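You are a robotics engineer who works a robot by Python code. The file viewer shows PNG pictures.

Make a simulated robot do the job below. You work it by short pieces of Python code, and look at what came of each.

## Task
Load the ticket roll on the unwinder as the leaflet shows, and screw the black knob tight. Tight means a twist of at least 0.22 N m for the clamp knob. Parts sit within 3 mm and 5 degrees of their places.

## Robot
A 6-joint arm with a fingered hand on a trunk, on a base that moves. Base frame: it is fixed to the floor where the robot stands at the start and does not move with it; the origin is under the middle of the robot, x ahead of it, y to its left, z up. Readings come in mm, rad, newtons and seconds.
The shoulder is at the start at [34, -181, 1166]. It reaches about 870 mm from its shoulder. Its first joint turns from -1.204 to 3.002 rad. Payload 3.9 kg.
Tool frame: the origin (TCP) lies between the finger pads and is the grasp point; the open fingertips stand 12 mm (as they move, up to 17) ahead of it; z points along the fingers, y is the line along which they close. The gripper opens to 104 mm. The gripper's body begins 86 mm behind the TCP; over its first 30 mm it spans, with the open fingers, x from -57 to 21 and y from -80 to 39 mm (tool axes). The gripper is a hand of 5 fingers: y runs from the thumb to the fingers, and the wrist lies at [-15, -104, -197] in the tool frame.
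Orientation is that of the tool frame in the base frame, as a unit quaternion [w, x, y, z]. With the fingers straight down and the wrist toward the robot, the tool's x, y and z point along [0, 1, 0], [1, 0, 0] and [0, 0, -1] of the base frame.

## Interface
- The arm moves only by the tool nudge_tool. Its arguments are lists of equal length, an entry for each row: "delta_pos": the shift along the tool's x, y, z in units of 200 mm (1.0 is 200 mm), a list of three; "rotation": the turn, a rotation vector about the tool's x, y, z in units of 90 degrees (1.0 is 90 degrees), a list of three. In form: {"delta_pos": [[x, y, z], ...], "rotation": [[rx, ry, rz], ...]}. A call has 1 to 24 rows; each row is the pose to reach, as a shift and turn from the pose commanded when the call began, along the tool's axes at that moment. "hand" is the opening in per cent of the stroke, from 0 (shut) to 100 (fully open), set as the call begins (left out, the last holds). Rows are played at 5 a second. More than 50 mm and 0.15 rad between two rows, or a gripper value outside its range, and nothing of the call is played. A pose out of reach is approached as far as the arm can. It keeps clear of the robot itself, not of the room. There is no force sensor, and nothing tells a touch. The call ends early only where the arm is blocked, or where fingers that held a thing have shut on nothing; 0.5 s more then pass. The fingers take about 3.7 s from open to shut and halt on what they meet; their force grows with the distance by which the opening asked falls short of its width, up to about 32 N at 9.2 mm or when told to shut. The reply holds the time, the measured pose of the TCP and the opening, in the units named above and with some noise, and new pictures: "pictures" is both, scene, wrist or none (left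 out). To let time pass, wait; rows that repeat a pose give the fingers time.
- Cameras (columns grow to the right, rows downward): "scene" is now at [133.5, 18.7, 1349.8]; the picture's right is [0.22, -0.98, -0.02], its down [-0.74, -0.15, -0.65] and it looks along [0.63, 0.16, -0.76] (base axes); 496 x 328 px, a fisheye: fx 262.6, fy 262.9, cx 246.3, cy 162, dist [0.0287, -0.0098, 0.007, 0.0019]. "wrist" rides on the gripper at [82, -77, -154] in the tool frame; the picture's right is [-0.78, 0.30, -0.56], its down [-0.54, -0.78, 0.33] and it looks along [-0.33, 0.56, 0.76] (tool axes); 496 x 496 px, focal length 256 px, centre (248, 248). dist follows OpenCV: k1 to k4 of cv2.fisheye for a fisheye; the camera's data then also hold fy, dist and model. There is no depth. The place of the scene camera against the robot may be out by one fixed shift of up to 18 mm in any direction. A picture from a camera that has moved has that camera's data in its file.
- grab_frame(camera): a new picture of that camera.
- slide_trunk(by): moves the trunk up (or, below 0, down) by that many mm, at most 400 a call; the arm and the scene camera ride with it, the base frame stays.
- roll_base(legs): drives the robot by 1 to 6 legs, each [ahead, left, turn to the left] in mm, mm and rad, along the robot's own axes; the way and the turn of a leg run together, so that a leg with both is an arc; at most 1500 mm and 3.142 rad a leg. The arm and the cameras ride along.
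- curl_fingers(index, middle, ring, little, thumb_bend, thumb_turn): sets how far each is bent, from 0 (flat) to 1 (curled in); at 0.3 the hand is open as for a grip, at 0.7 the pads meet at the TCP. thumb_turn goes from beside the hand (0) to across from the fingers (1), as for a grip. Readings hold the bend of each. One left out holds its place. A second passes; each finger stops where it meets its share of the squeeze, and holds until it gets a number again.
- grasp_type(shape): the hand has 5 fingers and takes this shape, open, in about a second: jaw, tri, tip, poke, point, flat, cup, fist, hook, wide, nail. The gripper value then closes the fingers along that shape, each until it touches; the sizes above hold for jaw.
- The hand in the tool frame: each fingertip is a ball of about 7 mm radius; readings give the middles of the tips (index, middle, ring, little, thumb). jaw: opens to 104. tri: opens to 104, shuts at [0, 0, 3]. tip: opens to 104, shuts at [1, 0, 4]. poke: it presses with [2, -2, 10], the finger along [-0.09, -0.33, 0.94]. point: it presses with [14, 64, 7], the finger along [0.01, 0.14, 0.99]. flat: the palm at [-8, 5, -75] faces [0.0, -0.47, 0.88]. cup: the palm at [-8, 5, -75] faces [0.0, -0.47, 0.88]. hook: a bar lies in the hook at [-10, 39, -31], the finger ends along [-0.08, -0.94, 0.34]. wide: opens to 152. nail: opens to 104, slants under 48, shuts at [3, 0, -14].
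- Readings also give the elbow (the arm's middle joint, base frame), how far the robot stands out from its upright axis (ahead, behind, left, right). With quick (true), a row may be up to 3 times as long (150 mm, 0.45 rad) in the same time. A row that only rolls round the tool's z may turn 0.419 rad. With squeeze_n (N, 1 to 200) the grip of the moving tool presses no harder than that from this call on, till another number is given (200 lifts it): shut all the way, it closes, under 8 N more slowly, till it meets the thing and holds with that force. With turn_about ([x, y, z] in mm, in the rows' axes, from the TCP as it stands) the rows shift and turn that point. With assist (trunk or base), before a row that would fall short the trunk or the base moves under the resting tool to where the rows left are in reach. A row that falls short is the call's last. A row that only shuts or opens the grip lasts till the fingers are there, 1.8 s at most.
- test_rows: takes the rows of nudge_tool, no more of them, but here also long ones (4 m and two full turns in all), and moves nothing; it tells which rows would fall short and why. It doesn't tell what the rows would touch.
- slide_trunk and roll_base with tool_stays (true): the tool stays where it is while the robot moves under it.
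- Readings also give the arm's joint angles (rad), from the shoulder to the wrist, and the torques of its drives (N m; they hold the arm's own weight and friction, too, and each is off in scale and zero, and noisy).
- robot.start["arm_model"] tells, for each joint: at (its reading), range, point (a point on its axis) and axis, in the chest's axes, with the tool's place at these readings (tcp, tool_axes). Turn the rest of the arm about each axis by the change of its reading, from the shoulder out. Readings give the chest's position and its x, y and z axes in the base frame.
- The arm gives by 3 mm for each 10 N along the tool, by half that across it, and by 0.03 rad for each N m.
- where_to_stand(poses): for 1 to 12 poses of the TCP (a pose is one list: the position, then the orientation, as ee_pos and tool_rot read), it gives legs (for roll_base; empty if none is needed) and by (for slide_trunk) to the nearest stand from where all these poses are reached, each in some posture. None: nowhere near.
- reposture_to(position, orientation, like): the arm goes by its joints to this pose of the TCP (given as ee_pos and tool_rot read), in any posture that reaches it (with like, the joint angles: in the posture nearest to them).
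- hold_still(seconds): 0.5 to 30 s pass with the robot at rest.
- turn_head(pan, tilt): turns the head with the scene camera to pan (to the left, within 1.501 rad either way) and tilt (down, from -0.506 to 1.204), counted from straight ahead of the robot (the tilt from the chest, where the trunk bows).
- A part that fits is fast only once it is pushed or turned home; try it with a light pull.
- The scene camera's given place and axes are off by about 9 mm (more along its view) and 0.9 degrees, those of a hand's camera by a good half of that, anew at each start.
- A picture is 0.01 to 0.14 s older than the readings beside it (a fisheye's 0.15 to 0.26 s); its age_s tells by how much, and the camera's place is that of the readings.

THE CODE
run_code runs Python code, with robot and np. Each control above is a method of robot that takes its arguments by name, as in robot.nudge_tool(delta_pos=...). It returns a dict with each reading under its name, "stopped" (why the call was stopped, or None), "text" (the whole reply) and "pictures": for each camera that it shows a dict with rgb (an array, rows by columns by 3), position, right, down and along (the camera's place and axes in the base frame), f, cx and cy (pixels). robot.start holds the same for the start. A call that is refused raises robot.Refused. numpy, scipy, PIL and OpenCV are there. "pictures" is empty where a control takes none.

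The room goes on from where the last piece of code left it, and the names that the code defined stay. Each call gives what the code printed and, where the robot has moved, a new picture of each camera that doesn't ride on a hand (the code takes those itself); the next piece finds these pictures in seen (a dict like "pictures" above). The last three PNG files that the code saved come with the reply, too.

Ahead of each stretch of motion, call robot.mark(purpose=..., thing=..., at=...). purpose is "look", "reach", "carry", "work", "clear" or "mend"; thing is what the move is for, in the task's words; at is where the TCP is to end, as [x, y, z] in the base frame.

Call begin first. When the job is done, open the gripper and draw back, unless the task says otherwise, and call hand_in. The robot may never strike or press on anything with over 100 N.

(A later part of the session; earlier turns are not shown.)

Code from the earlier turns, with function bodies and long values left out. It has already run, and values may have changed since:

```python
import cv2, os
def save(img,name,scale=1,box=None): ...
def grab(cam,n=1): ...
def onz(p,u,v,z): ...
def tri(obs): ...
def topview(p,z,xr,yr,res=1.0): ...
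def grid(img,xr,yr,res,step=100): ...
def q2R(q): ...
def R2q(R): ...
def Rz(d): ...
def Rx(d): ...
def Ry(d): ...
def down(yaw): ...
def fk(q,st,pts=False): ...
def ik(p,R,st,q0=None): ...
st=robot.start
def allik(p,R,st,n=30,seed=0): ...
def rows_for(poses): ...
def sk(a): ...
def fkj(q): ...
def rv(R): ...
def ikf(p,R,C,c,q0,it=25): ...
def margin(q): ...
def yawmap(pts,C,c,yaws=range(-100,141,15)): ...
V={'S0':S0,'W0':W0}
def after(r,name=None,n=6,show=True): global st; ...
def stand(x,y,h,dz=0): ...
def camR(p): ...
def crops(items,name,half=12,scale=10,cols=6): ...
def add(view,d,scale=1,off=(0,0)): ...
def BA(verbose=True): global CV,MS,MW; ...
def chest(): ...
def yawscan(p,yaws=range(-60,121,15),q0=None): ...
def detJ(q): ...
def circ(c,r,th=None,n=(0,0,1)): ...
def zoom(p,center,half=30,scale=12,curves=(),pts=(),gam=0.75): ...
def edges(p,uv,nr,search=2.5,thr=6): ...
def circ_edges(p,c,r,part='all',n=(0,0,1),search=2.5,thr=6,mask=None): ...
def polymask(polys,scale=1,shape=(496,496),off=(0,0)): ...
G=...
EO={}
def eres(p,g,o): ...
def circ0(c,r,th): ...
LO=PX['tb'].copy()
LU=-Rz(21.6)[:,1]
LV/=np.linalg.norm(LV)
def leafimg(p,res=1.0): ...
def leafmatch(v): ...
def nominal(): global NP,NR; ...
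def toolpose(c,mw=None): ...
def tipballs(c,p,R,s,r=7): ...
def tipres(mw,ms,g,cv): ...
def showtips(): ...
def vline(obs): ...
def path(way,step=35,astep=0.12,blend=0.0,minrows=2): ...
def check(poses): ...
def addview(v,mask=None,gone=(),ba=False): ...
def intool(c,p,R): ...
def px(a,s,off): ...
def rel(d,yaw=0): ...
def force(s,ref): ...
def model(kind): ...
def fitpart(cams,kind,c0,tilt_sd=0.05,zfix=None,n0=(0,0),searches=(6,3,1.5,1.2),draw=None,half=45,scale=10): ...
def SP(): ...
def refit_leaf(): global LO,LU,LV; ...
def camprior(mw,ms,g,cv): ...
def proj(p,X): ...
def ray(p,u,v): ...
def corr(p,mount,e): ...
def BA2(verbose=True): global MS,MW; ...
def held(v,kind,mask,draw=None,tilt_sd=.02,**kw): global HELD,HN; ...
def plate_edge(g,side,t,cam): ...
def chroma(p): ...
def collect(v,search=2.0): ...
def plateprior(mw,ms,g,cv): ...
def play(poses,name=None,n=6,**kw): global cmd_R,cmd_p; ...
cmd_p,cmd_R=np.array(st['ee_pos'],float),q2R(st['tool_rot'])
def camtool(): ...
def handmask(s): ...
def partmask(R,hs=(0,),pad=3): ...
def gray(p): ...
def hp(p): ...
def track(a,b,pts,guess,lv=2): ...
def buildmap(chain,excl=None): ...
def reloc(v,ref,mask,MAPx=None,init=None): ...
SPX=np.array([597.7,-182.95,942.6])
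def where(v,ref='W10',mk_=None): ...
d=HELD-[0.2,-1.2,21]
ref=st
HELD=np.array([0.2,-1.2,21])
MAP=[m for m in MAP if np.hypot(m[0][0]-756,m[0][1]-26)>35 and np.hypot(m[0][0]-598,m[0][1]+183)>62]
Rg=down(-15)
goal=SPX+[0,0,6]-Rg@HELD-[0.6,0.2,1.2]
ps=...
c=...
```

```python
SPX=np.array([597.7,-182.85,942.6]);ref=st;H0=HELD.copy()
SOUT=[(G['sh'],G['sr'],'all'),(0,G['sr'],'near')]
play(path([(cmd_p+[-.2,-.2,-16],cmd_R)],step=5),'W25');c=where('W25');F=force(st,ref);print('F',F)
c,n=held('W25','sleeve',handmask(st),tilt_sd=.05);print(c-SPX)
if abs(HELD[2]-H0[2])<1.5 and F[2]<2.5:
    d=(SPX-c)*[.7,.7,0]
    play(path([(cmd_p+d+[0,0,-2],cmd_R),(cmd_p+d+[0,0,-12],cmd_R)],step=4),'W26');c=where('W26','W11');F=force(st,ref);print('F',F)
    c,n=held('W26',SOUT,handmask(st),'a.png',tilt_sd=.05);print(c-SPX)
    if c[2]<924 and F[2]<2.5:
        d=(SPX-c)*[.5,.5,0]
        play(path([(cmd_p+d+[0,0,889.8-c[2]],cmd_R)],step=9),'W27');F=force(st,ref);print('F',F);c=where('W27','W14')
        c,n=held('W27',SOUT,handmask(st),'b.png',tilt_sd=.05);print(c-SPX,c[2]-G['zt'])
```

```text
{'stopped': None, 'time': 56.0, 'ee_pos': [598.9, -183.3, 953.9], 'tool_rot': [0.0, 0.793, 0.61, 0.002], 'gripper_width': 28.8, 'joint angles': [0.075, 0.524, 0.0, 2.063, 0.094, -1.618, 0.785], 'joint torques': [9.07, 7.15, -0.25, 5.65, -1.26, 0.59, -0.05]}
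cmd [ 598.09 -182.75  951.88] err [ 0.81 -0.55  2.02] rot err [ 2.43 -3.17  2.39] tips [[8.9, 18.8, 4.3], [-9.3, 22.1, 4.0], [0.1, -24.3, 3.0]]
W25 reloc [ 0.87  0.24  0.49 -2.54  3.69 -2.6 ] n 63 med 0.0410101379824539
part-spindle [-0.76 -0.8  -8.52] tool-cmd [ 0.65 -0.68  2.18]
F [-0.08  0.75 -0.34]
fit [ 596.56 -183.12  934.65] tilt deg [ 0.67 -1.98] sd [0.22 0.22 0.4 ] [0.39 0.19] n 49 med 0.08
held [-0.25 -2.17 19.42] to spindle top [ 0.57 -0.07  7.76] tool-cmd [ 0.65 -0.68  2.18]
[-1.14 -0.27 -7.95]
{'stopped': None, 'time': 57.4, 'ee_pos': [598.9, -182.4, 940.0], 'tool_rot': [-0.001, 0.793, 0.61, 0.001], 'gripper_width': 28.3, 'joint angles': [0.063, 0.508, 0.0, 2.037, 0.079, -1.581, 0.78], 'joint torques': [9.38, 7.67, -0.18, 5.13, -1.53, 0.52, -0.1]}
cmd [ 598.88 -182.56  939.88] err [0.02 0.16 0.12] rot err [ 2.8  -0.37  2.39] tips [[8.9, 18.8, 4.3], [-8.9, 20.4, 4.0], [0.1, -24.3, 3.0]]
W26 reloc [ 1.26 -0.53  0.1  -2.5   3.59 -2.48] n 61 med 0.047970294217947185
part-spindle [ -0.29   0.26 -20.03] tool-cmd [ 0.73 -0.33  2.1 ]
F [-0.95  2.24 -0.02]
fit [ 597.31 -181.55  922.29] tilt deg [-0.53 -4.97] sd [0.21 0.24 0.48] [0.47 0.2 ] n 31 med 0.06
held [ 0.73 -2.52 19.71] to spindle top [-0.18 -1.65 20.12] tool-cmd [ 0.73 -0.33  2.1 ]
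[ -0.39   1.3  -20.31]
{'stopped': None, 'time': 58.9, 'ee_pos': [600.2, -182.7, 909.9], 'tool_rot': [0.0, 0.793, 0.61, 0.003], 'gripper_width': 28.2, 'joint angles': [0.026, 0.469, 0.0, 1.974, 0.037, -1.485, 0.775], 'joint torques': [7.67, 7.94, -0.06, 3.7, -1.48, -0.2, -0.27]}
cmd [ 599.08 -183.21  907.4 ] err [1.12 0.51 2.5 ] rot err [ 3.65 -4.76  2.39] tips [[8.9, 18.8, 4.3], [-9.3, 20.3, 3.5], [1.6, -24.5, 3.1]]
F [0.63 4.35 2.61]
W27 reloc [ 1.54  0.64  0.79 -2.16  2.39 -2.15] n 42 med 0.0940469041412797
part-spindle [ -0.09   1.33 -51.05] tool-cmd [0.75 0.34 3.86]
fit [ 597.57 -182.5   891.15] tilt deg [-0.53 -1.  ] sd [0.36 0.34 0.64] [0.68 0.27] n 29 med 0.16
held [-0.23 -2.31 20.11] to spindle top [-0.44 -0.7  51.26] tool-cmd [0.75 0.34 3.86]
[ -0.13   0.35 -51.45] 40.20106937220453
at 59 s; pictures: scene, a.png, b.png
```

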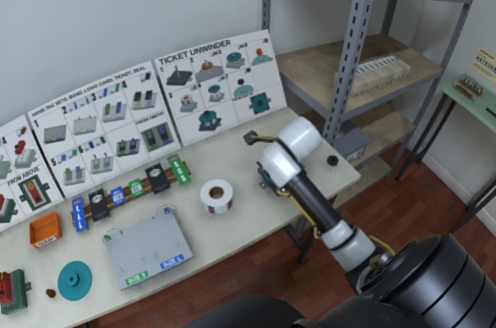

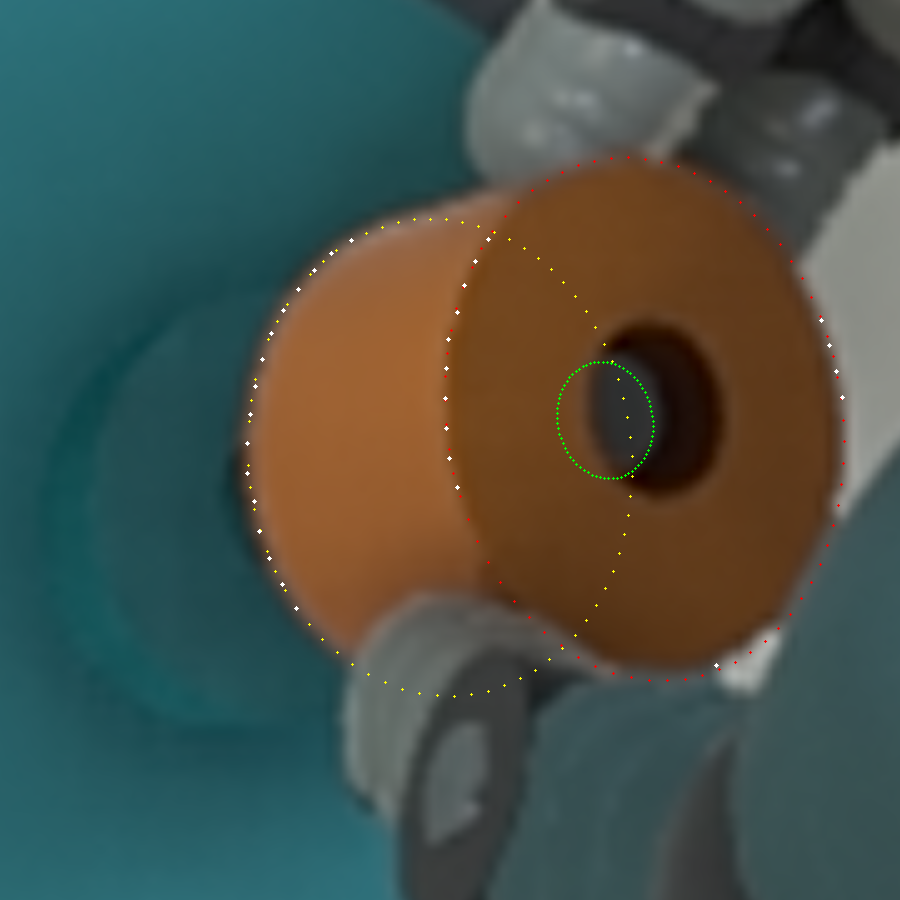

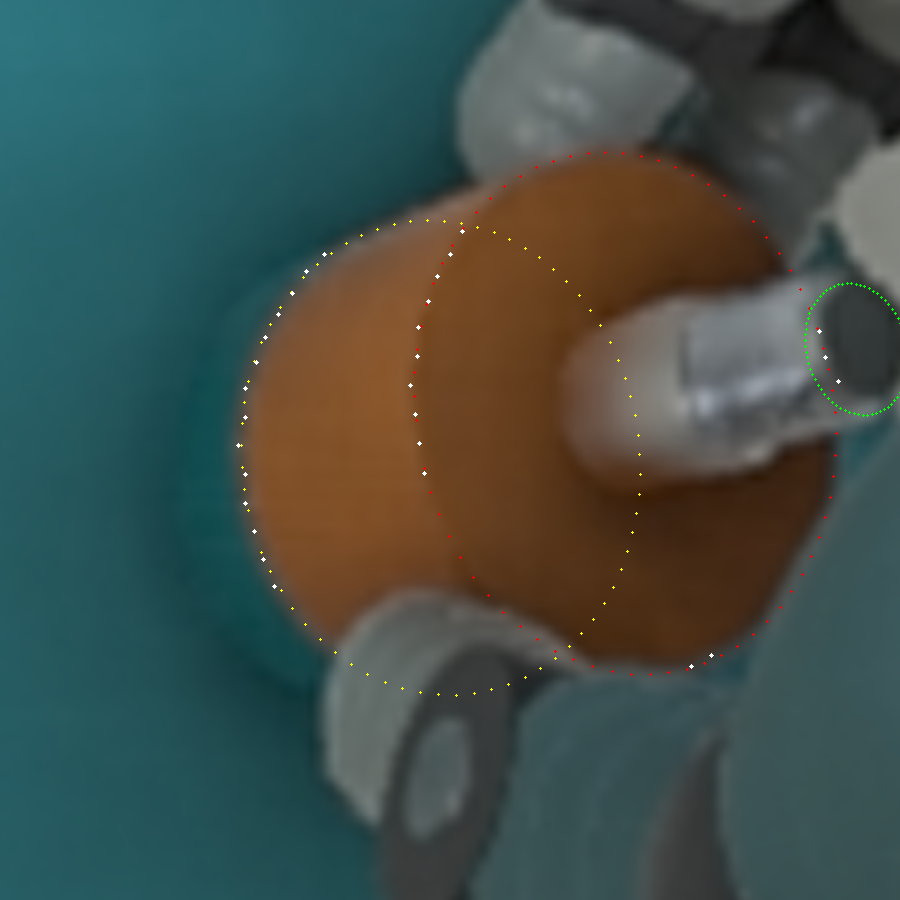

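```python
rc=np.array([G['rx'],G['ry'],G['zt']])
for z in (881,930,985):
    print(z);yawscan((rc[0],rc[1],z),range(-45,106,15))
save(np.hstack([zoom(CV['W2'],rc+[0,0,38],45,8,[circ(rc+[0,0,38],44),circ(rc+[0,0,38],19),circ(rc+[0,0,0],19)]),zoom(CV['S0'],rc+[0,0,20],25.72,14,[circ(rc+[0,0,38],44),circ(rc+[0,0,38],19),circ(rc,44)])]),'a.png')
```

```text
881
   -45 [ 0.23 -0.37  0.    1.6  -0.96 -1.54  1.1 ] sv 105 elbow [174.   6. 998.]
   -30 [ 0.17 -0.36  0.    1.7  -0.85 -1.42  0.83] sv 97 elbow [158.  -4. 992.]
   -15 [ 0.13 -0.33  0.    1.8  -0.69 -1.36  0.56] sv 92 elbow [151. -17. 985.]
   0 [ 0.11 -0.27  0.    1.88 -0.48 -1.34  0.29] sv 90 elbow [151. -37. 978.]
   15 [ 0.1  -0.18  0.    1.94 -0.24 -1.37  0.05] sv 88 elbow [160. -64. 971.]
   30 [ 0.1  -0.08  0.    1.97  0.02 -1.42 -0.14] sv 85 elbow [175. -96. 967.]
   45 [ 0.12  0.04  0.    1.98  0.27 -1.47 -0.33] sv 83 elbow [ 195. -128.  967.]
   60 [ 0.16  0.13  0.    1.94  0.5  -1.53 -0.51] sv 82 elbow [ 218. -153.  973.]
   75 [ 0.21  0.2   0.    1.88  0.69 -1.61 -0.71] sv 85 elbow [ 242. -166.  981.]
   90 [ 0.29  0.23  0.    1.79  0.83 -1.72 -0.93] sv 90 elbow [ 266. -166.  991.]
   105 [ 0.37  0.22  0.    1.68  0.9  -1.85 -1.16] sv 95 elbow [ 289. -155. 1002.]
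930
   -45 [ 0.29 -0.4   0.    1.69 -0.99 -1.63  1.  ] sv 101 elbow [ 185.   20. 1008.]
   -30 [ 0.23 -0.39  0.    1.79 -0.88 -1.53  0.73] sv 94 elbow [ 170.   13. 1001.]
   -15 [ 0.2  -0.36  0.    1.89 -0.71 -1.48  0.47] sv 89 elbow [165.  -0. 994.]
   0 [ 0.18 -0.3   0.    1.97 -0.5  -1.49  0.22] sv 85 elbow [167. -20. 986.]
   15 [ 0.17 -0.2   0.    2.03 -0.26 -1.53  0.02] sv 81 elbow [178. -49. 977.]
   30 [ 0.17 -0.08  0.    2.07  0.   -1.59 -0.14] sv 76 elbow [195. -85. 972.]
   45 [ 0.18  0.04  0.    2.07  0.27 -1.63 -0.28] sv 73 elbow [ 215. -121.  972.]
   60 [ 0.22  0.15  0.    2.04  0.52 -1.66 -0.44] sv 73 elbow [ 237. -152.  979.]
   75 [ 0.27  0.23  0.    1.98  0.73 -1.72 -0.62] sv 76 elbow [ 260. -168.  989.]
   90 [ 0.33  0.26  0.    1.89  0.88 -1.81 -0.82] sv 82 elbow [ 283. -170.  999.]
   105 [ 0.41  0.25  0.    1.78  0.97 -1.94 -1.04] sv 87 elbow [ 303. -160. 1010.]
985
   -15 [ 0.3  -0.39  0.    1.96 -0.75 -1.62  0.37] sv 84 elbow [ 188.   20. 1008.]
   0 [ 0.28 -0.33  0.    2.05 -0.54 -1.65  0.15] sv 79 elbow [193.  -1. 999.]
   15 [ 0.28 -0.22  0.    2.11 -0.29 -1.71 -0.02] sv 73 elbow [206. -31. 989.]
   30 [ 0.28 -0.09  0.    2.14 -0.01 -1.77 -0.14] sv 67 elbow [224. -69. 983.]
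   45 [ 0.28  0.05  0.    2.15  0.29 -1.8  -0.24] sv 62 elbow [ 244. -111.  983.]
   60 [ 0.31  0.17  0.    2.12  0.56 -1.81 -0.35] sv 63 elbow [ 266. -148.  990.]
   75 [ 0.35  0.26  0.    2.06  0.79 -1.84 -0.51] sv 68 elbow [ 286. -169. 1001.]
   90 [ 0.41  0.3   0.    1.97  0.96 -1.91 -0.7 ] sv 74 elbow [ 306. -173. 1013.]
at 59 s; pictures: a.png
```

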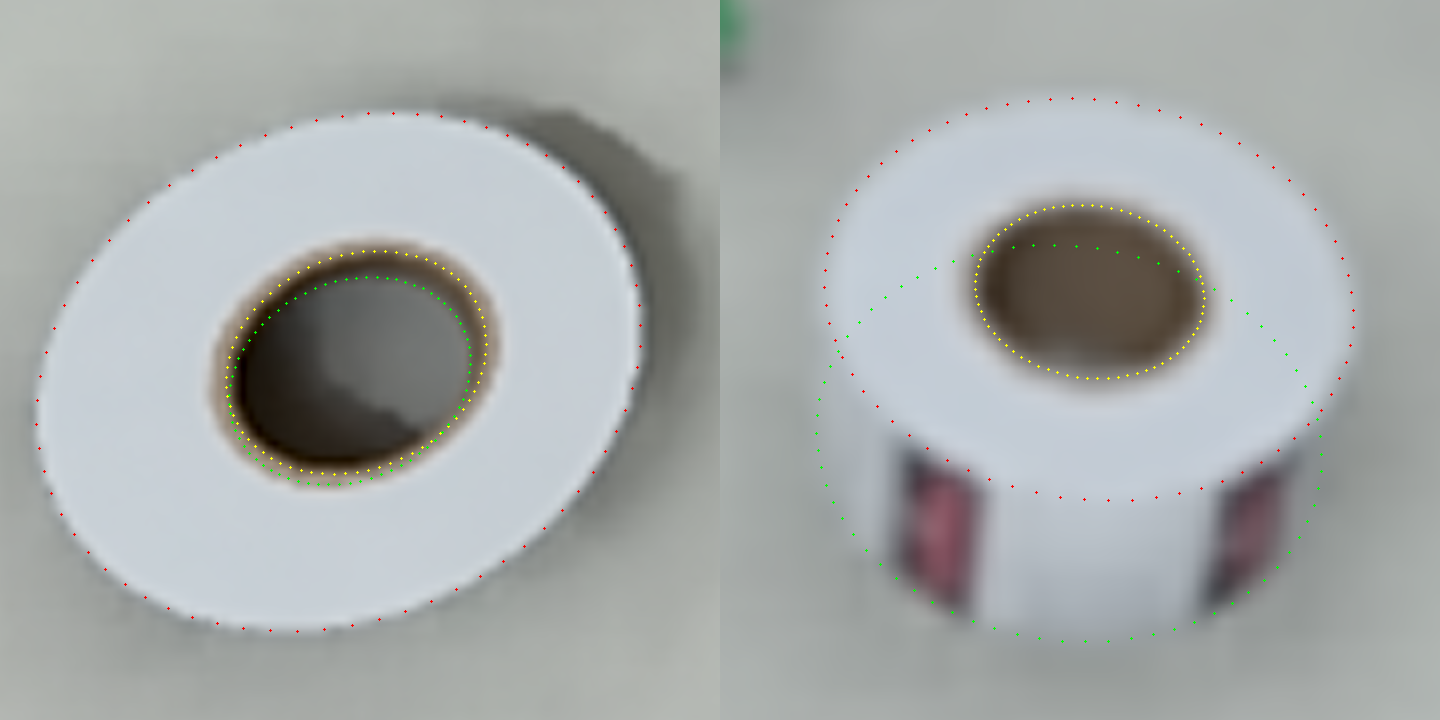

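```python
def leafrgb(p,a0,a1,b0,b1,res):
    a,b=np.meshgrid(np.arange(a0,a1,res),np.arange(b1,b0,-res))
    uv=proj(p,LO+a.reshape(-1,1)*LU+b.reshape(-1,1)*LV).astype(np.float32)
    return cv2.remap(p['rgb'].astype(np.float32),uv[:,0].reshape(a.shape),uv[:,1].reshape(a.shape),cv2.INTER_CUBIC).clip(0,255)
save(leafrgb(CV['W22'],-420,-200,10,230,.2),'a.png')
def unroll(p,c,r=44,h=38):
    a,z=np.meshgrid(np.radians(np.arange(0,360,.25)),np.arange(h,0,-.2))
    P=np.c_[c[0]+r*np.cos(a.ravel()),c[1]+r*np.sin(a.ravel()),c[2]+z.ravel()];uv=proj(p,P).astype(np.float32)
    uv[np.sum((P-c)[:,:2]*(p['position']-P)[:,:2],1)<0]=-50
    im=np.ascontiguousarray(cv2.remap(p['rgb'].astype(np.float32),uv[:,0].reshape(a.shape),uv[:,1].reshape(a.shape),cv2.INTER_CUBIC).clip(0,255).astype(np.uint8))
    for d in range(0,360,10): cv2.line(im,(d*4,0),(d*4,8),(255,255,0));cv2.putText(im,str(d),(d*4-10,20),0,.35,(255,255,0))
    return im
save(np.vstack([unroll(CV[v],rc) for v in ('S0','S1','S2','W1')]),'b.png')
```

```text
at 59 s; pictures: a.png, b.png
```

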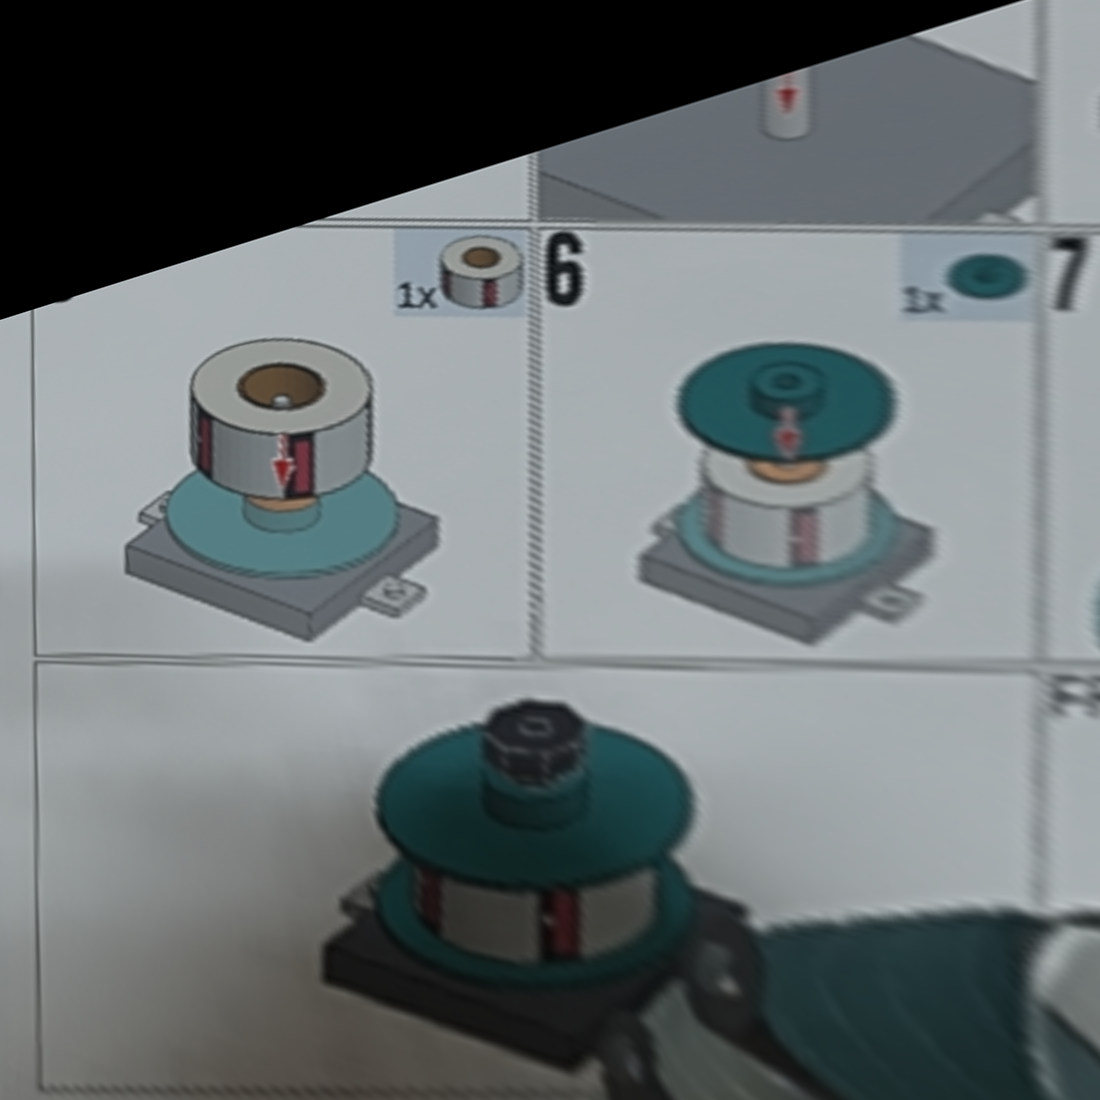

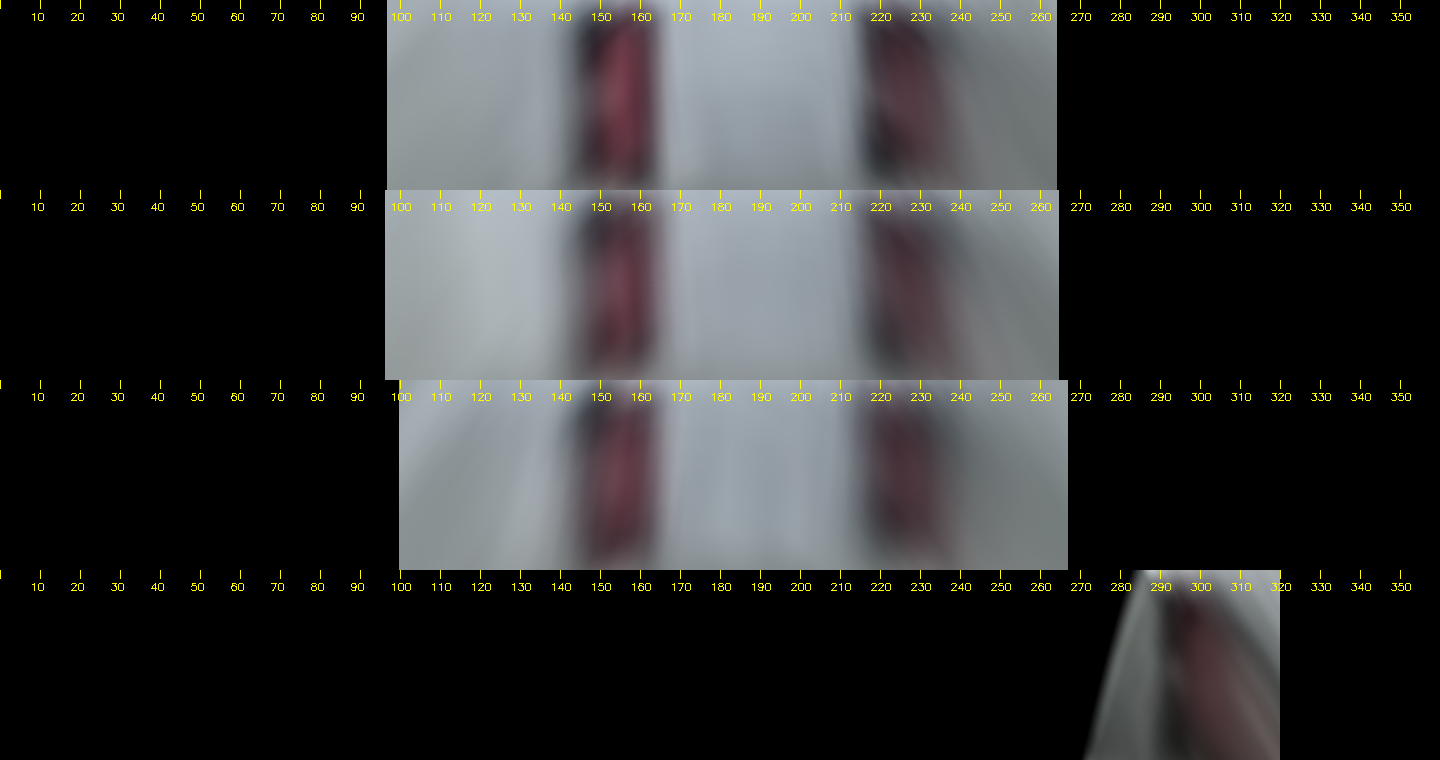

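```python
robot.mark(purpose='clear',thing='orange sleeve of the unwinder',at=[598,-183,975])
play([(cmd_p+[0,0,1.5],cmd_R)],hand=48)
Rg=down(35);goal=rc+[0,0,66]
robot.mark(purpose='reach',thing='ticket roll',at=[goal[0],goal[1],881])
ps=path([(np.r_[cmd_p[:2],980],cmd_R),(np.array([575,-95,972]),down(8)),(goal+[2,-12,16],down(33)),(goal,Rg)],step=28,astep=.11,blend=.7)
if check(ps+[(goal-[0,0,36],Rg)]):
    play(ps,'W28',hand=100);addview('W28',handmask(st),gone=('washer','A','plate','sleeve','roll'));EO.pop('W28')
    save(V['W28']['rgb'],'a.png',3);save(V['S28']['rgb'],'b.png',8,(180,110,350,250))
    p,R=toolpose(CV['W28']);HELD=R.T@(rc-p);print(HELD)
    ROLL=[(38,44,'far'),(0,44,'near'),(38,21.2,'all')]
    c,n=held('W28',ROLL,handmask(st),'c.png',tilt_sd=.003,zfix=G['zt'],half=75,scale=7)
```

```text
{'stopped': None, 'time': 59.7, 'ee_pos': [598.6, -185.8, 909.4], 'tool_rot': [0.0, 0.793, 0.61, 0.002], 'gripper_width': 46.3, 'joint angles': [0.026, 0.468, 0.0, 1.976, 0.033, -1.489, 0.773], 'joint torques': [9.0, 6.44, -0.2, 6.52, -1.21, 0.44, -0.07]}
cmd [ 599.08 -183.21  908.9 ] err [-0.48 -2.59  0.5 ] rot err [ 2.43 -3.17  2.39] tips [[9.1, 30.7, 4.4], [-9.2, 31.2, 3.5], [-0.2, -34.2, 3.2]]
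rows 13 err 0.0 sv 55.0 margin 0.33 q [ 0.11 -0.04  0.    1.98  0.09 -1.45 -0.21]
every row is in reach
{'stopped': None, 'time': 62.6, 'ee_pos': [545.3, 12.4, 918.0], 'tool_rot': [0.001, 0.461, 0.887, -0.001], 'gripper_width': 96.5, 'joint angles': [0.161, -0.052, 0.0, 2.056, 0.079, -1.573, -0.202], 'joint torques': [10.21, 0.09, -0.05, 6.63, -0.52, 0.79, 0.03]}
cmd [544.63  14.26 916.95] err [ 0.67 -1.86  1.05] rot err [-2.7  -0.85  1.32] tips [[9.2, 58.9, 3.3], [-9.0, 58.8, 4.1], [0.6, -59.1, 2.1]]
W28 corr [-0.06 -0.47  0.09 -1.22 -0.45 -1.31] n 20 leaf 7 med 0.0667466089288571
[ 2.26 -0.94 68.12]
fit [544.49  13.99 850.97] tilt deg [-0.19  0.06] sd [0.06 0.08 0.05] [0.11 0.13] n 99 med 0.1
held [ 2.11 -1.21 68.1 ] to spindle top [  52.64 -197.18   91.44] tool-cmd [ 1.92 -1.04  2.13]
at 68 s; pictures: scene, a.png, b.png, c.png
```

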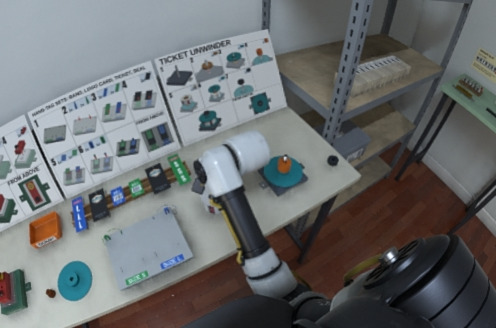

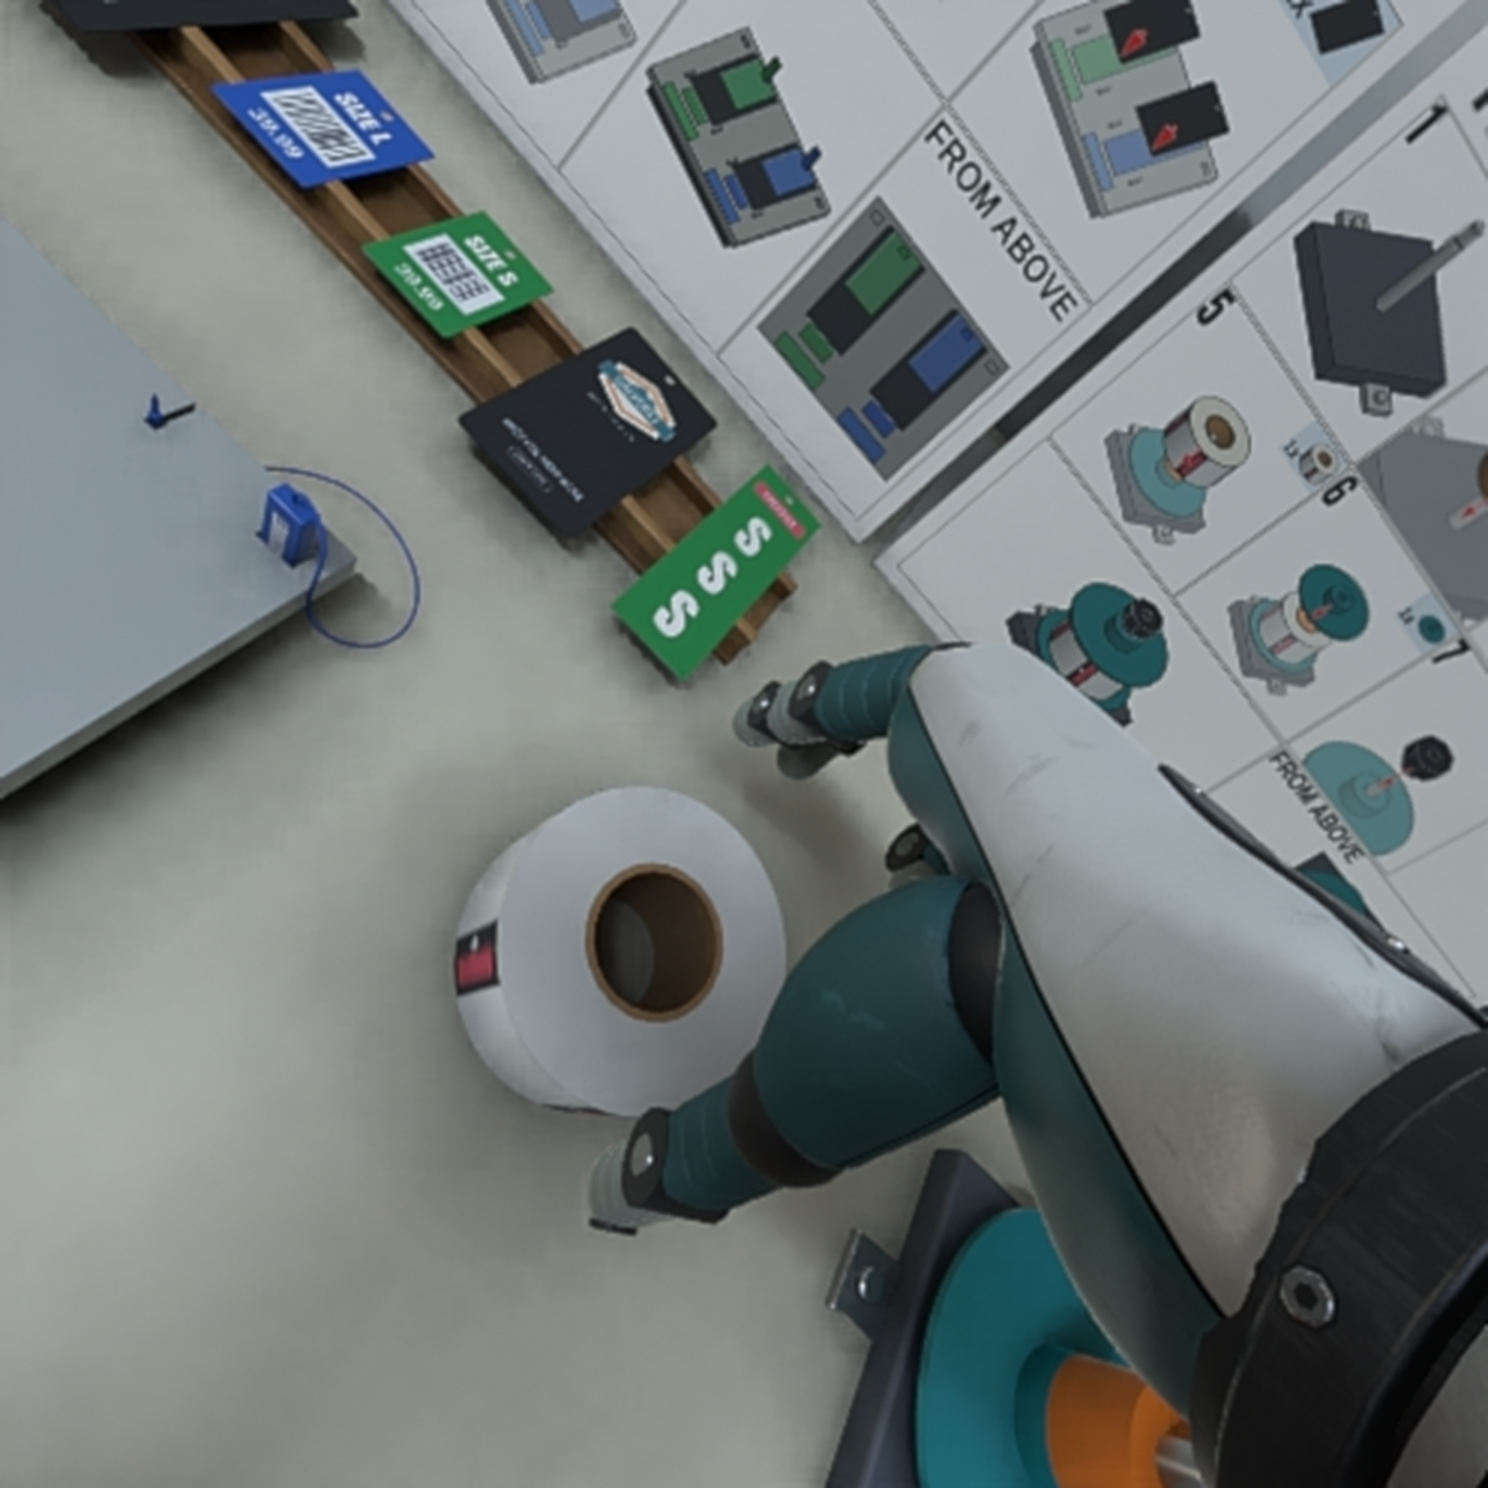

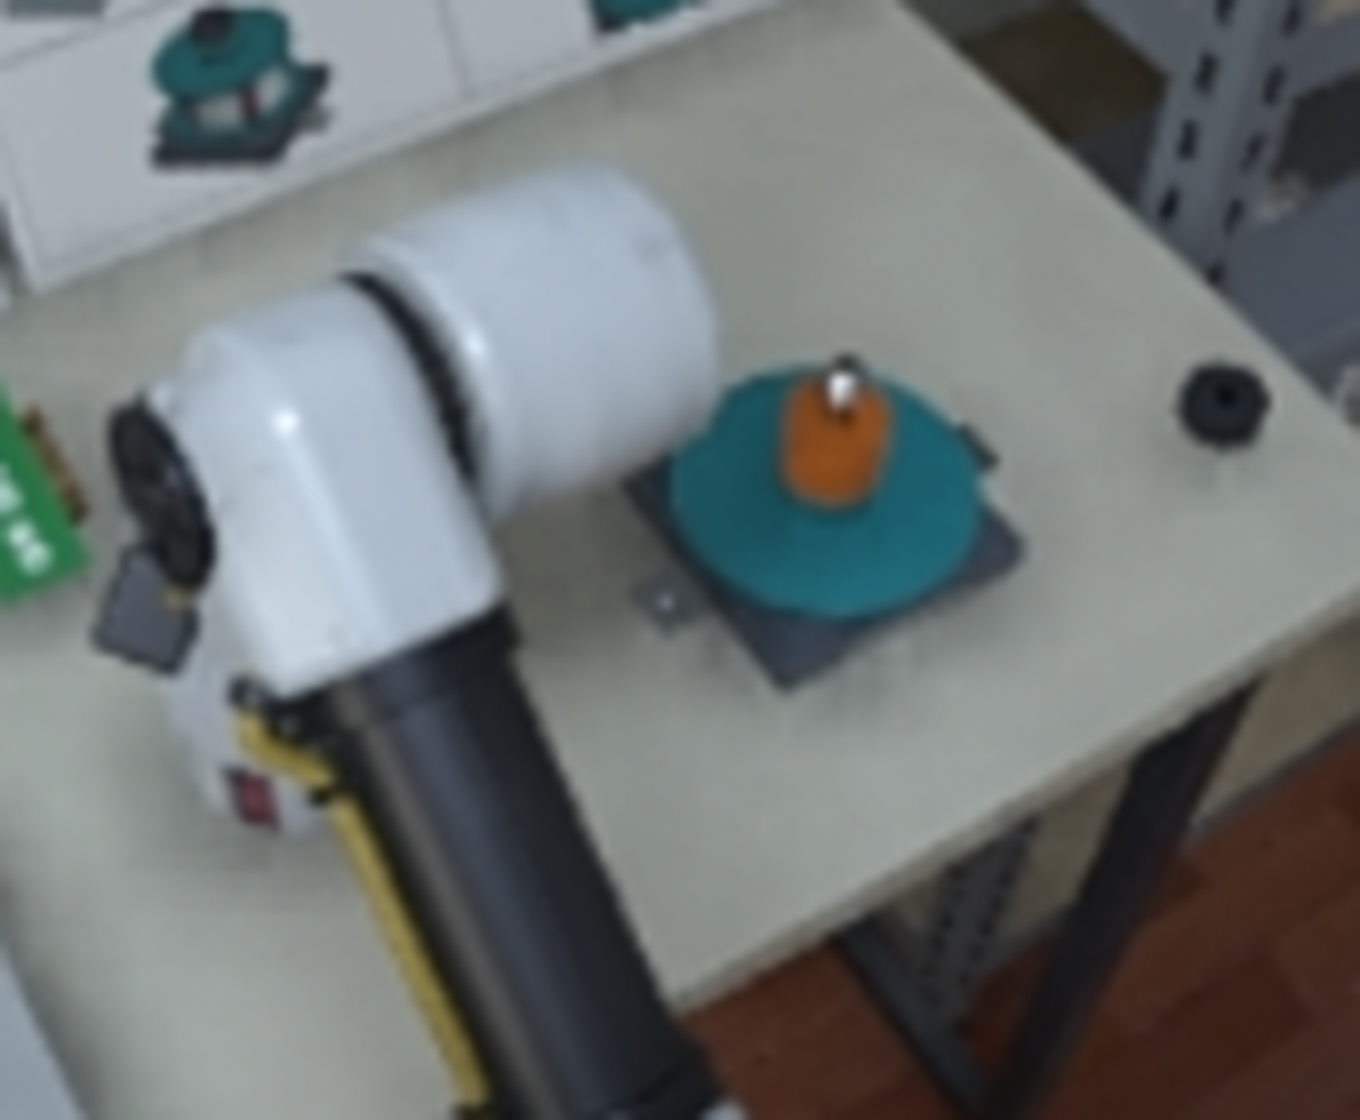

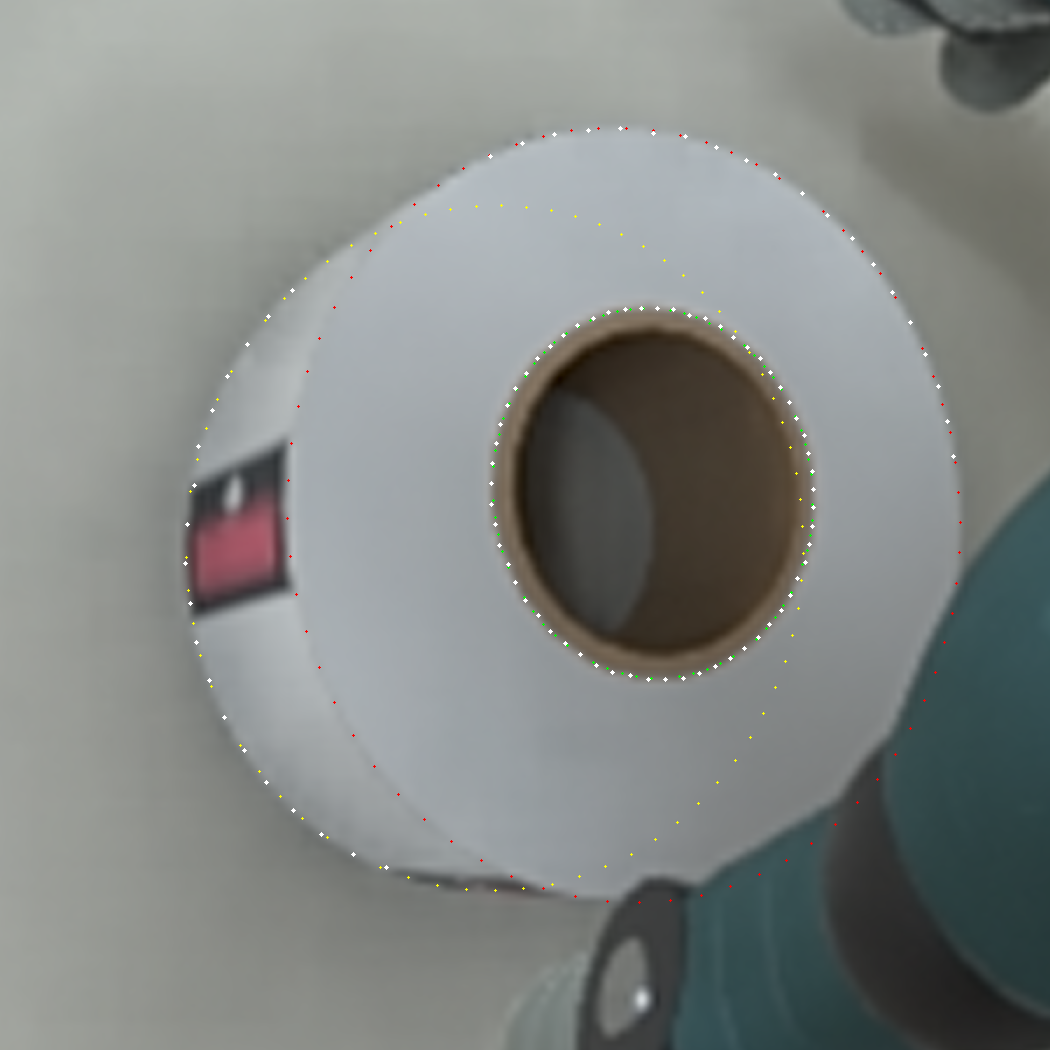

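```python
d=HELD-[0.2,-0.6,33];print(d);ref=st
play(path([rel(d*[1,1,.3]),rel(d)],step=13));print('F',force(st,ref))
play([(cmd_p,cmd_R)],'W29',hand=0,squeeze_n=15)
HELD=np.array([0.2,-0.6,33])
addview('W29',handmask(st)|partmask(44,(0,38)),gone=('washer','A','plate','sleeve','roll'));EO.pop('W29')
c,n=held('W29',ROLL,handmask(st),'a.png',tilt_sd=.05,half=90,scale=6);print(c[2]-G['zt'])
```

```text
[ 1.91 -0.61 35.1 ]
{'stopped': None, 'time': 71.4, 'ee_pos': [544.0, 14.0, 882.5], 'tool_rot': [0.001, 0.463, 0.886, 0.0], 'gripper_width': 96.5, 'joint angles': [0.106, -0.054, 0.0, 1.993, 0.079, -1.457, -0.213], 'joint torques': [9.54, 0.58, -0.17, 7.07, -0.48, 0.81, -0.06]}
cmd [543.03  15.48 881.85] err [ 0.97 -1.48  0.65] rot err [-0.92 -1.77 -3.15] tips [[9.2, 58.9, 3.3], [-9.0, 58.8, 4.1], [0.6, -59.1, 2.1]]
F [ 0.21  0.12 -0.1 ]
{'stopped': None, 'time': 73.7, 'ee_pos': [543.9, 13.8, 882.7], 'tool_rot': [0.002, 0.463, 0.886, -0.001], 'gripper_width': 77.0, 'joint angles': [0.106, -0.054, 0.0, 1.993, 0.079, -1.457, -0.213], 'joint torques': [10.74, -0.45, -0.1, 6.99, -0.53, 0.73, -0.02]}
cmd [543.03  15.48 881.85] err [ 0.87 -1.68  0.85] rot err [-3.62 -2.63 -3.15] tips [[8.5, 48.6, 4.3], [-8.7, 49.0, 4.1], [0.2, -46.1, 3.3]]
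W29 corr [-0.15 -0.2   0.29 -0.94 -1.63 -0.95] n 26 leaf 10 med 0.07819628633828354
fit [544.74  14.31 851.  ] tilt deg [-0.31  0.29] sd [0.11 0.13 0.17] [0.13 0.21] n 74 med 0.12
held [ 0.18  1.36 32.53] to spindle top [  52.4  -197.51   91.4 ] tool-cmd [ 0.58 -1.95  1.69]
0.056315665357942635
at 74 s; pictures: scene, a.png
```

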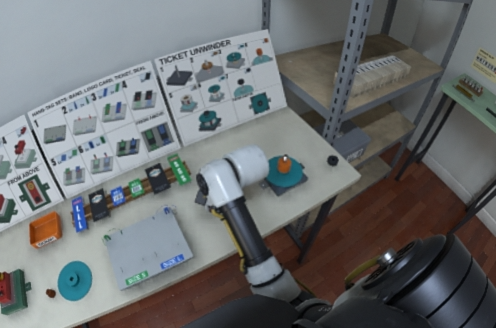

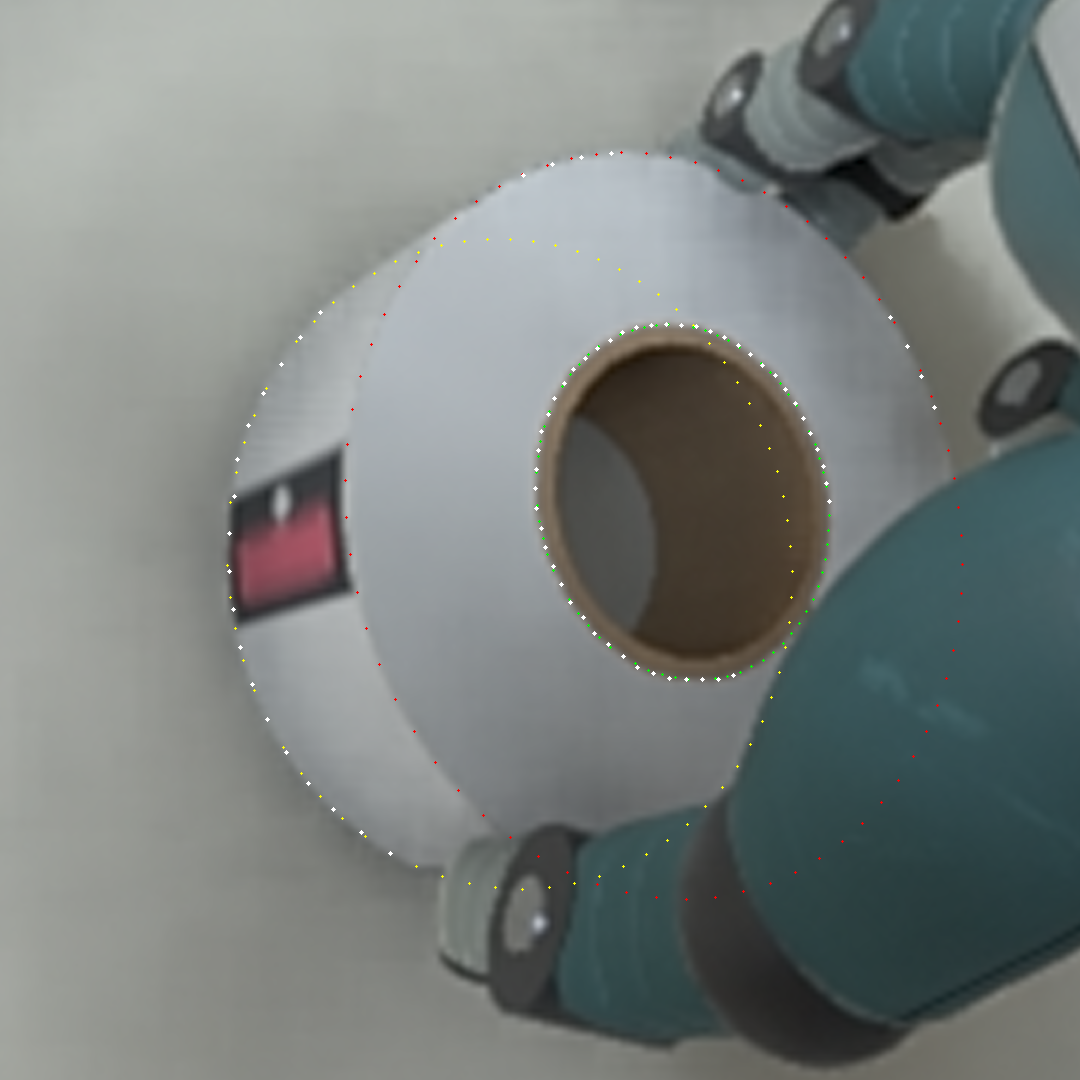

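```python
Rg=down(-15);H0=HELD.copy()
robot.mark(purpose='carry',thing='ticket roll',at=[597,-183,910])
ref=st
play(path([(cmd_p+[0,0,20],cmd_R)],step=9),'W30');print('F',force(st,ref))
addview('W30',handmask(st)|partmask(44,(0,38)),gone=('washer','A','plate','sleeve','roll'));EO.pop('W30')
c,n=held('W30',ROLL,handmask(st),'c.png',tilt_sd=.05,half=90,scale=6)
if np.linalg.norm(HELD-H0)<3 and n[2]>.997:
    goal=SPX+[0,0,8]-Rg@HELD-[0.8,-0.3,1.8]
    ps=path([(np.array([552,-15,955]),down(24)),(np.array([570,-85,goal[2]+8]),down(6)),(goal+[-5,15,5],down(-13)),(goal,Rg)],step=24,astep=.09,blend=.7)
    if check(ps):
        play(ps,'W31');mk=handmask(st)|partmask(44,(0,38))|polymask([[(370,780),(760,780),(760,1230),(370,1230)]],3)
        c=where('W31');c,n=held('W31',ROLL,handmask(st),'a.png',tilt_sd=.05,half=90,scale=6);print(c-SPX)
        save(V['W31']['rgb'],'b.png',2)
```

```text
{'stopped': None, 'time': 75.0, 'ee_pos': [544.4, 14.6, 902.5], 'tool_rot': [0.002, 0.463, 0.886, -0.001], 'gripper_width': 77.0, 'joint angles': [0.134, -0.058, 0.0, 2.033, 0.073, -1.522, -0.208], 'joint torques': [11.37, -0.43, -0.16, 7.57, -0.64, 0.81, -0.07]}
cmd [543.03  15.48 901.85] err [ 1.37 -0.88  0.65] rot err [-3.62 -2.63 -3.15] tips [[8.5, 48.6, 4.3], [-8.7, 49.0, 4.1], [0.2, -46.1, 3.3]]
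F [ 0.14  0.5  -1.52]
W30 corr [ 0.21  0.08  0.43  0.27 -2.    0.4 ] n 22 leaf 8 med 0.07381390319463604
fit [544.57  14.56 870.99] tilt deg [-0.01 -0.24] sd [0.11 0.11 0.18] [0.13 0.19] n 72 med 0.11
held [ 0.63  1.31 32.43] to spindle top [  52.56 -197.76   71.42] tool-cmd [ 0.73 -2.06  1.57]
rows 12 err 0.2 sv 51.0 margin 0.26 q [ 0.1   0.58  0.    2.11  0.16 -1.69  0.81]
every row is in reach
{'stopped': None, 'time': 78.3, 'ee_pos': [597.5, -184.8, 982.2], 'tool_rot': [0.0, 0.795, 0.607, 0.0], 'gripper_width': 76.9, 'joint angles': [0.115, 0.562, 0.0, 2.115, 0.138, -1.707, 0.801], 'joint torques': [10.56, 7.39, -0.24, 5.65, -1.25, 0.66, -0.07]}
cmd [ 595.47 -182.82  981.23] err [ 2.03 -1.98  0.97] rot err [ 0.   0.  -4.8] tips [[8.5, 48.6, 4.3], [-8.7, 49.0, 4.1], [0.2, -46.1, 3.3]]
W31 reloc [ 1.05 -0.14  1.36 -0.84  2.1  -0.93] n 58 med 0.0839378168487599
part-spindle [ 0.77 -1.04  7.87] tool-cmd [ 1.66 -1.29  1.67]
fit [ 598.44 -183.43  950.47] tilt deg [-0.1  -0.68] sd [0.11 0.1  0.17] [0.17 0.14] n 75 med 0.09
held [ 1.07  1.16 32.43] to spindle top [-1.31  0.23 -8.06] tool-cmd [ 1.66 -1.29  1.67]
[ 0.74 -0.58  7.87]
at 78 s; pictures: scene, c.png, a.png, b.png
```

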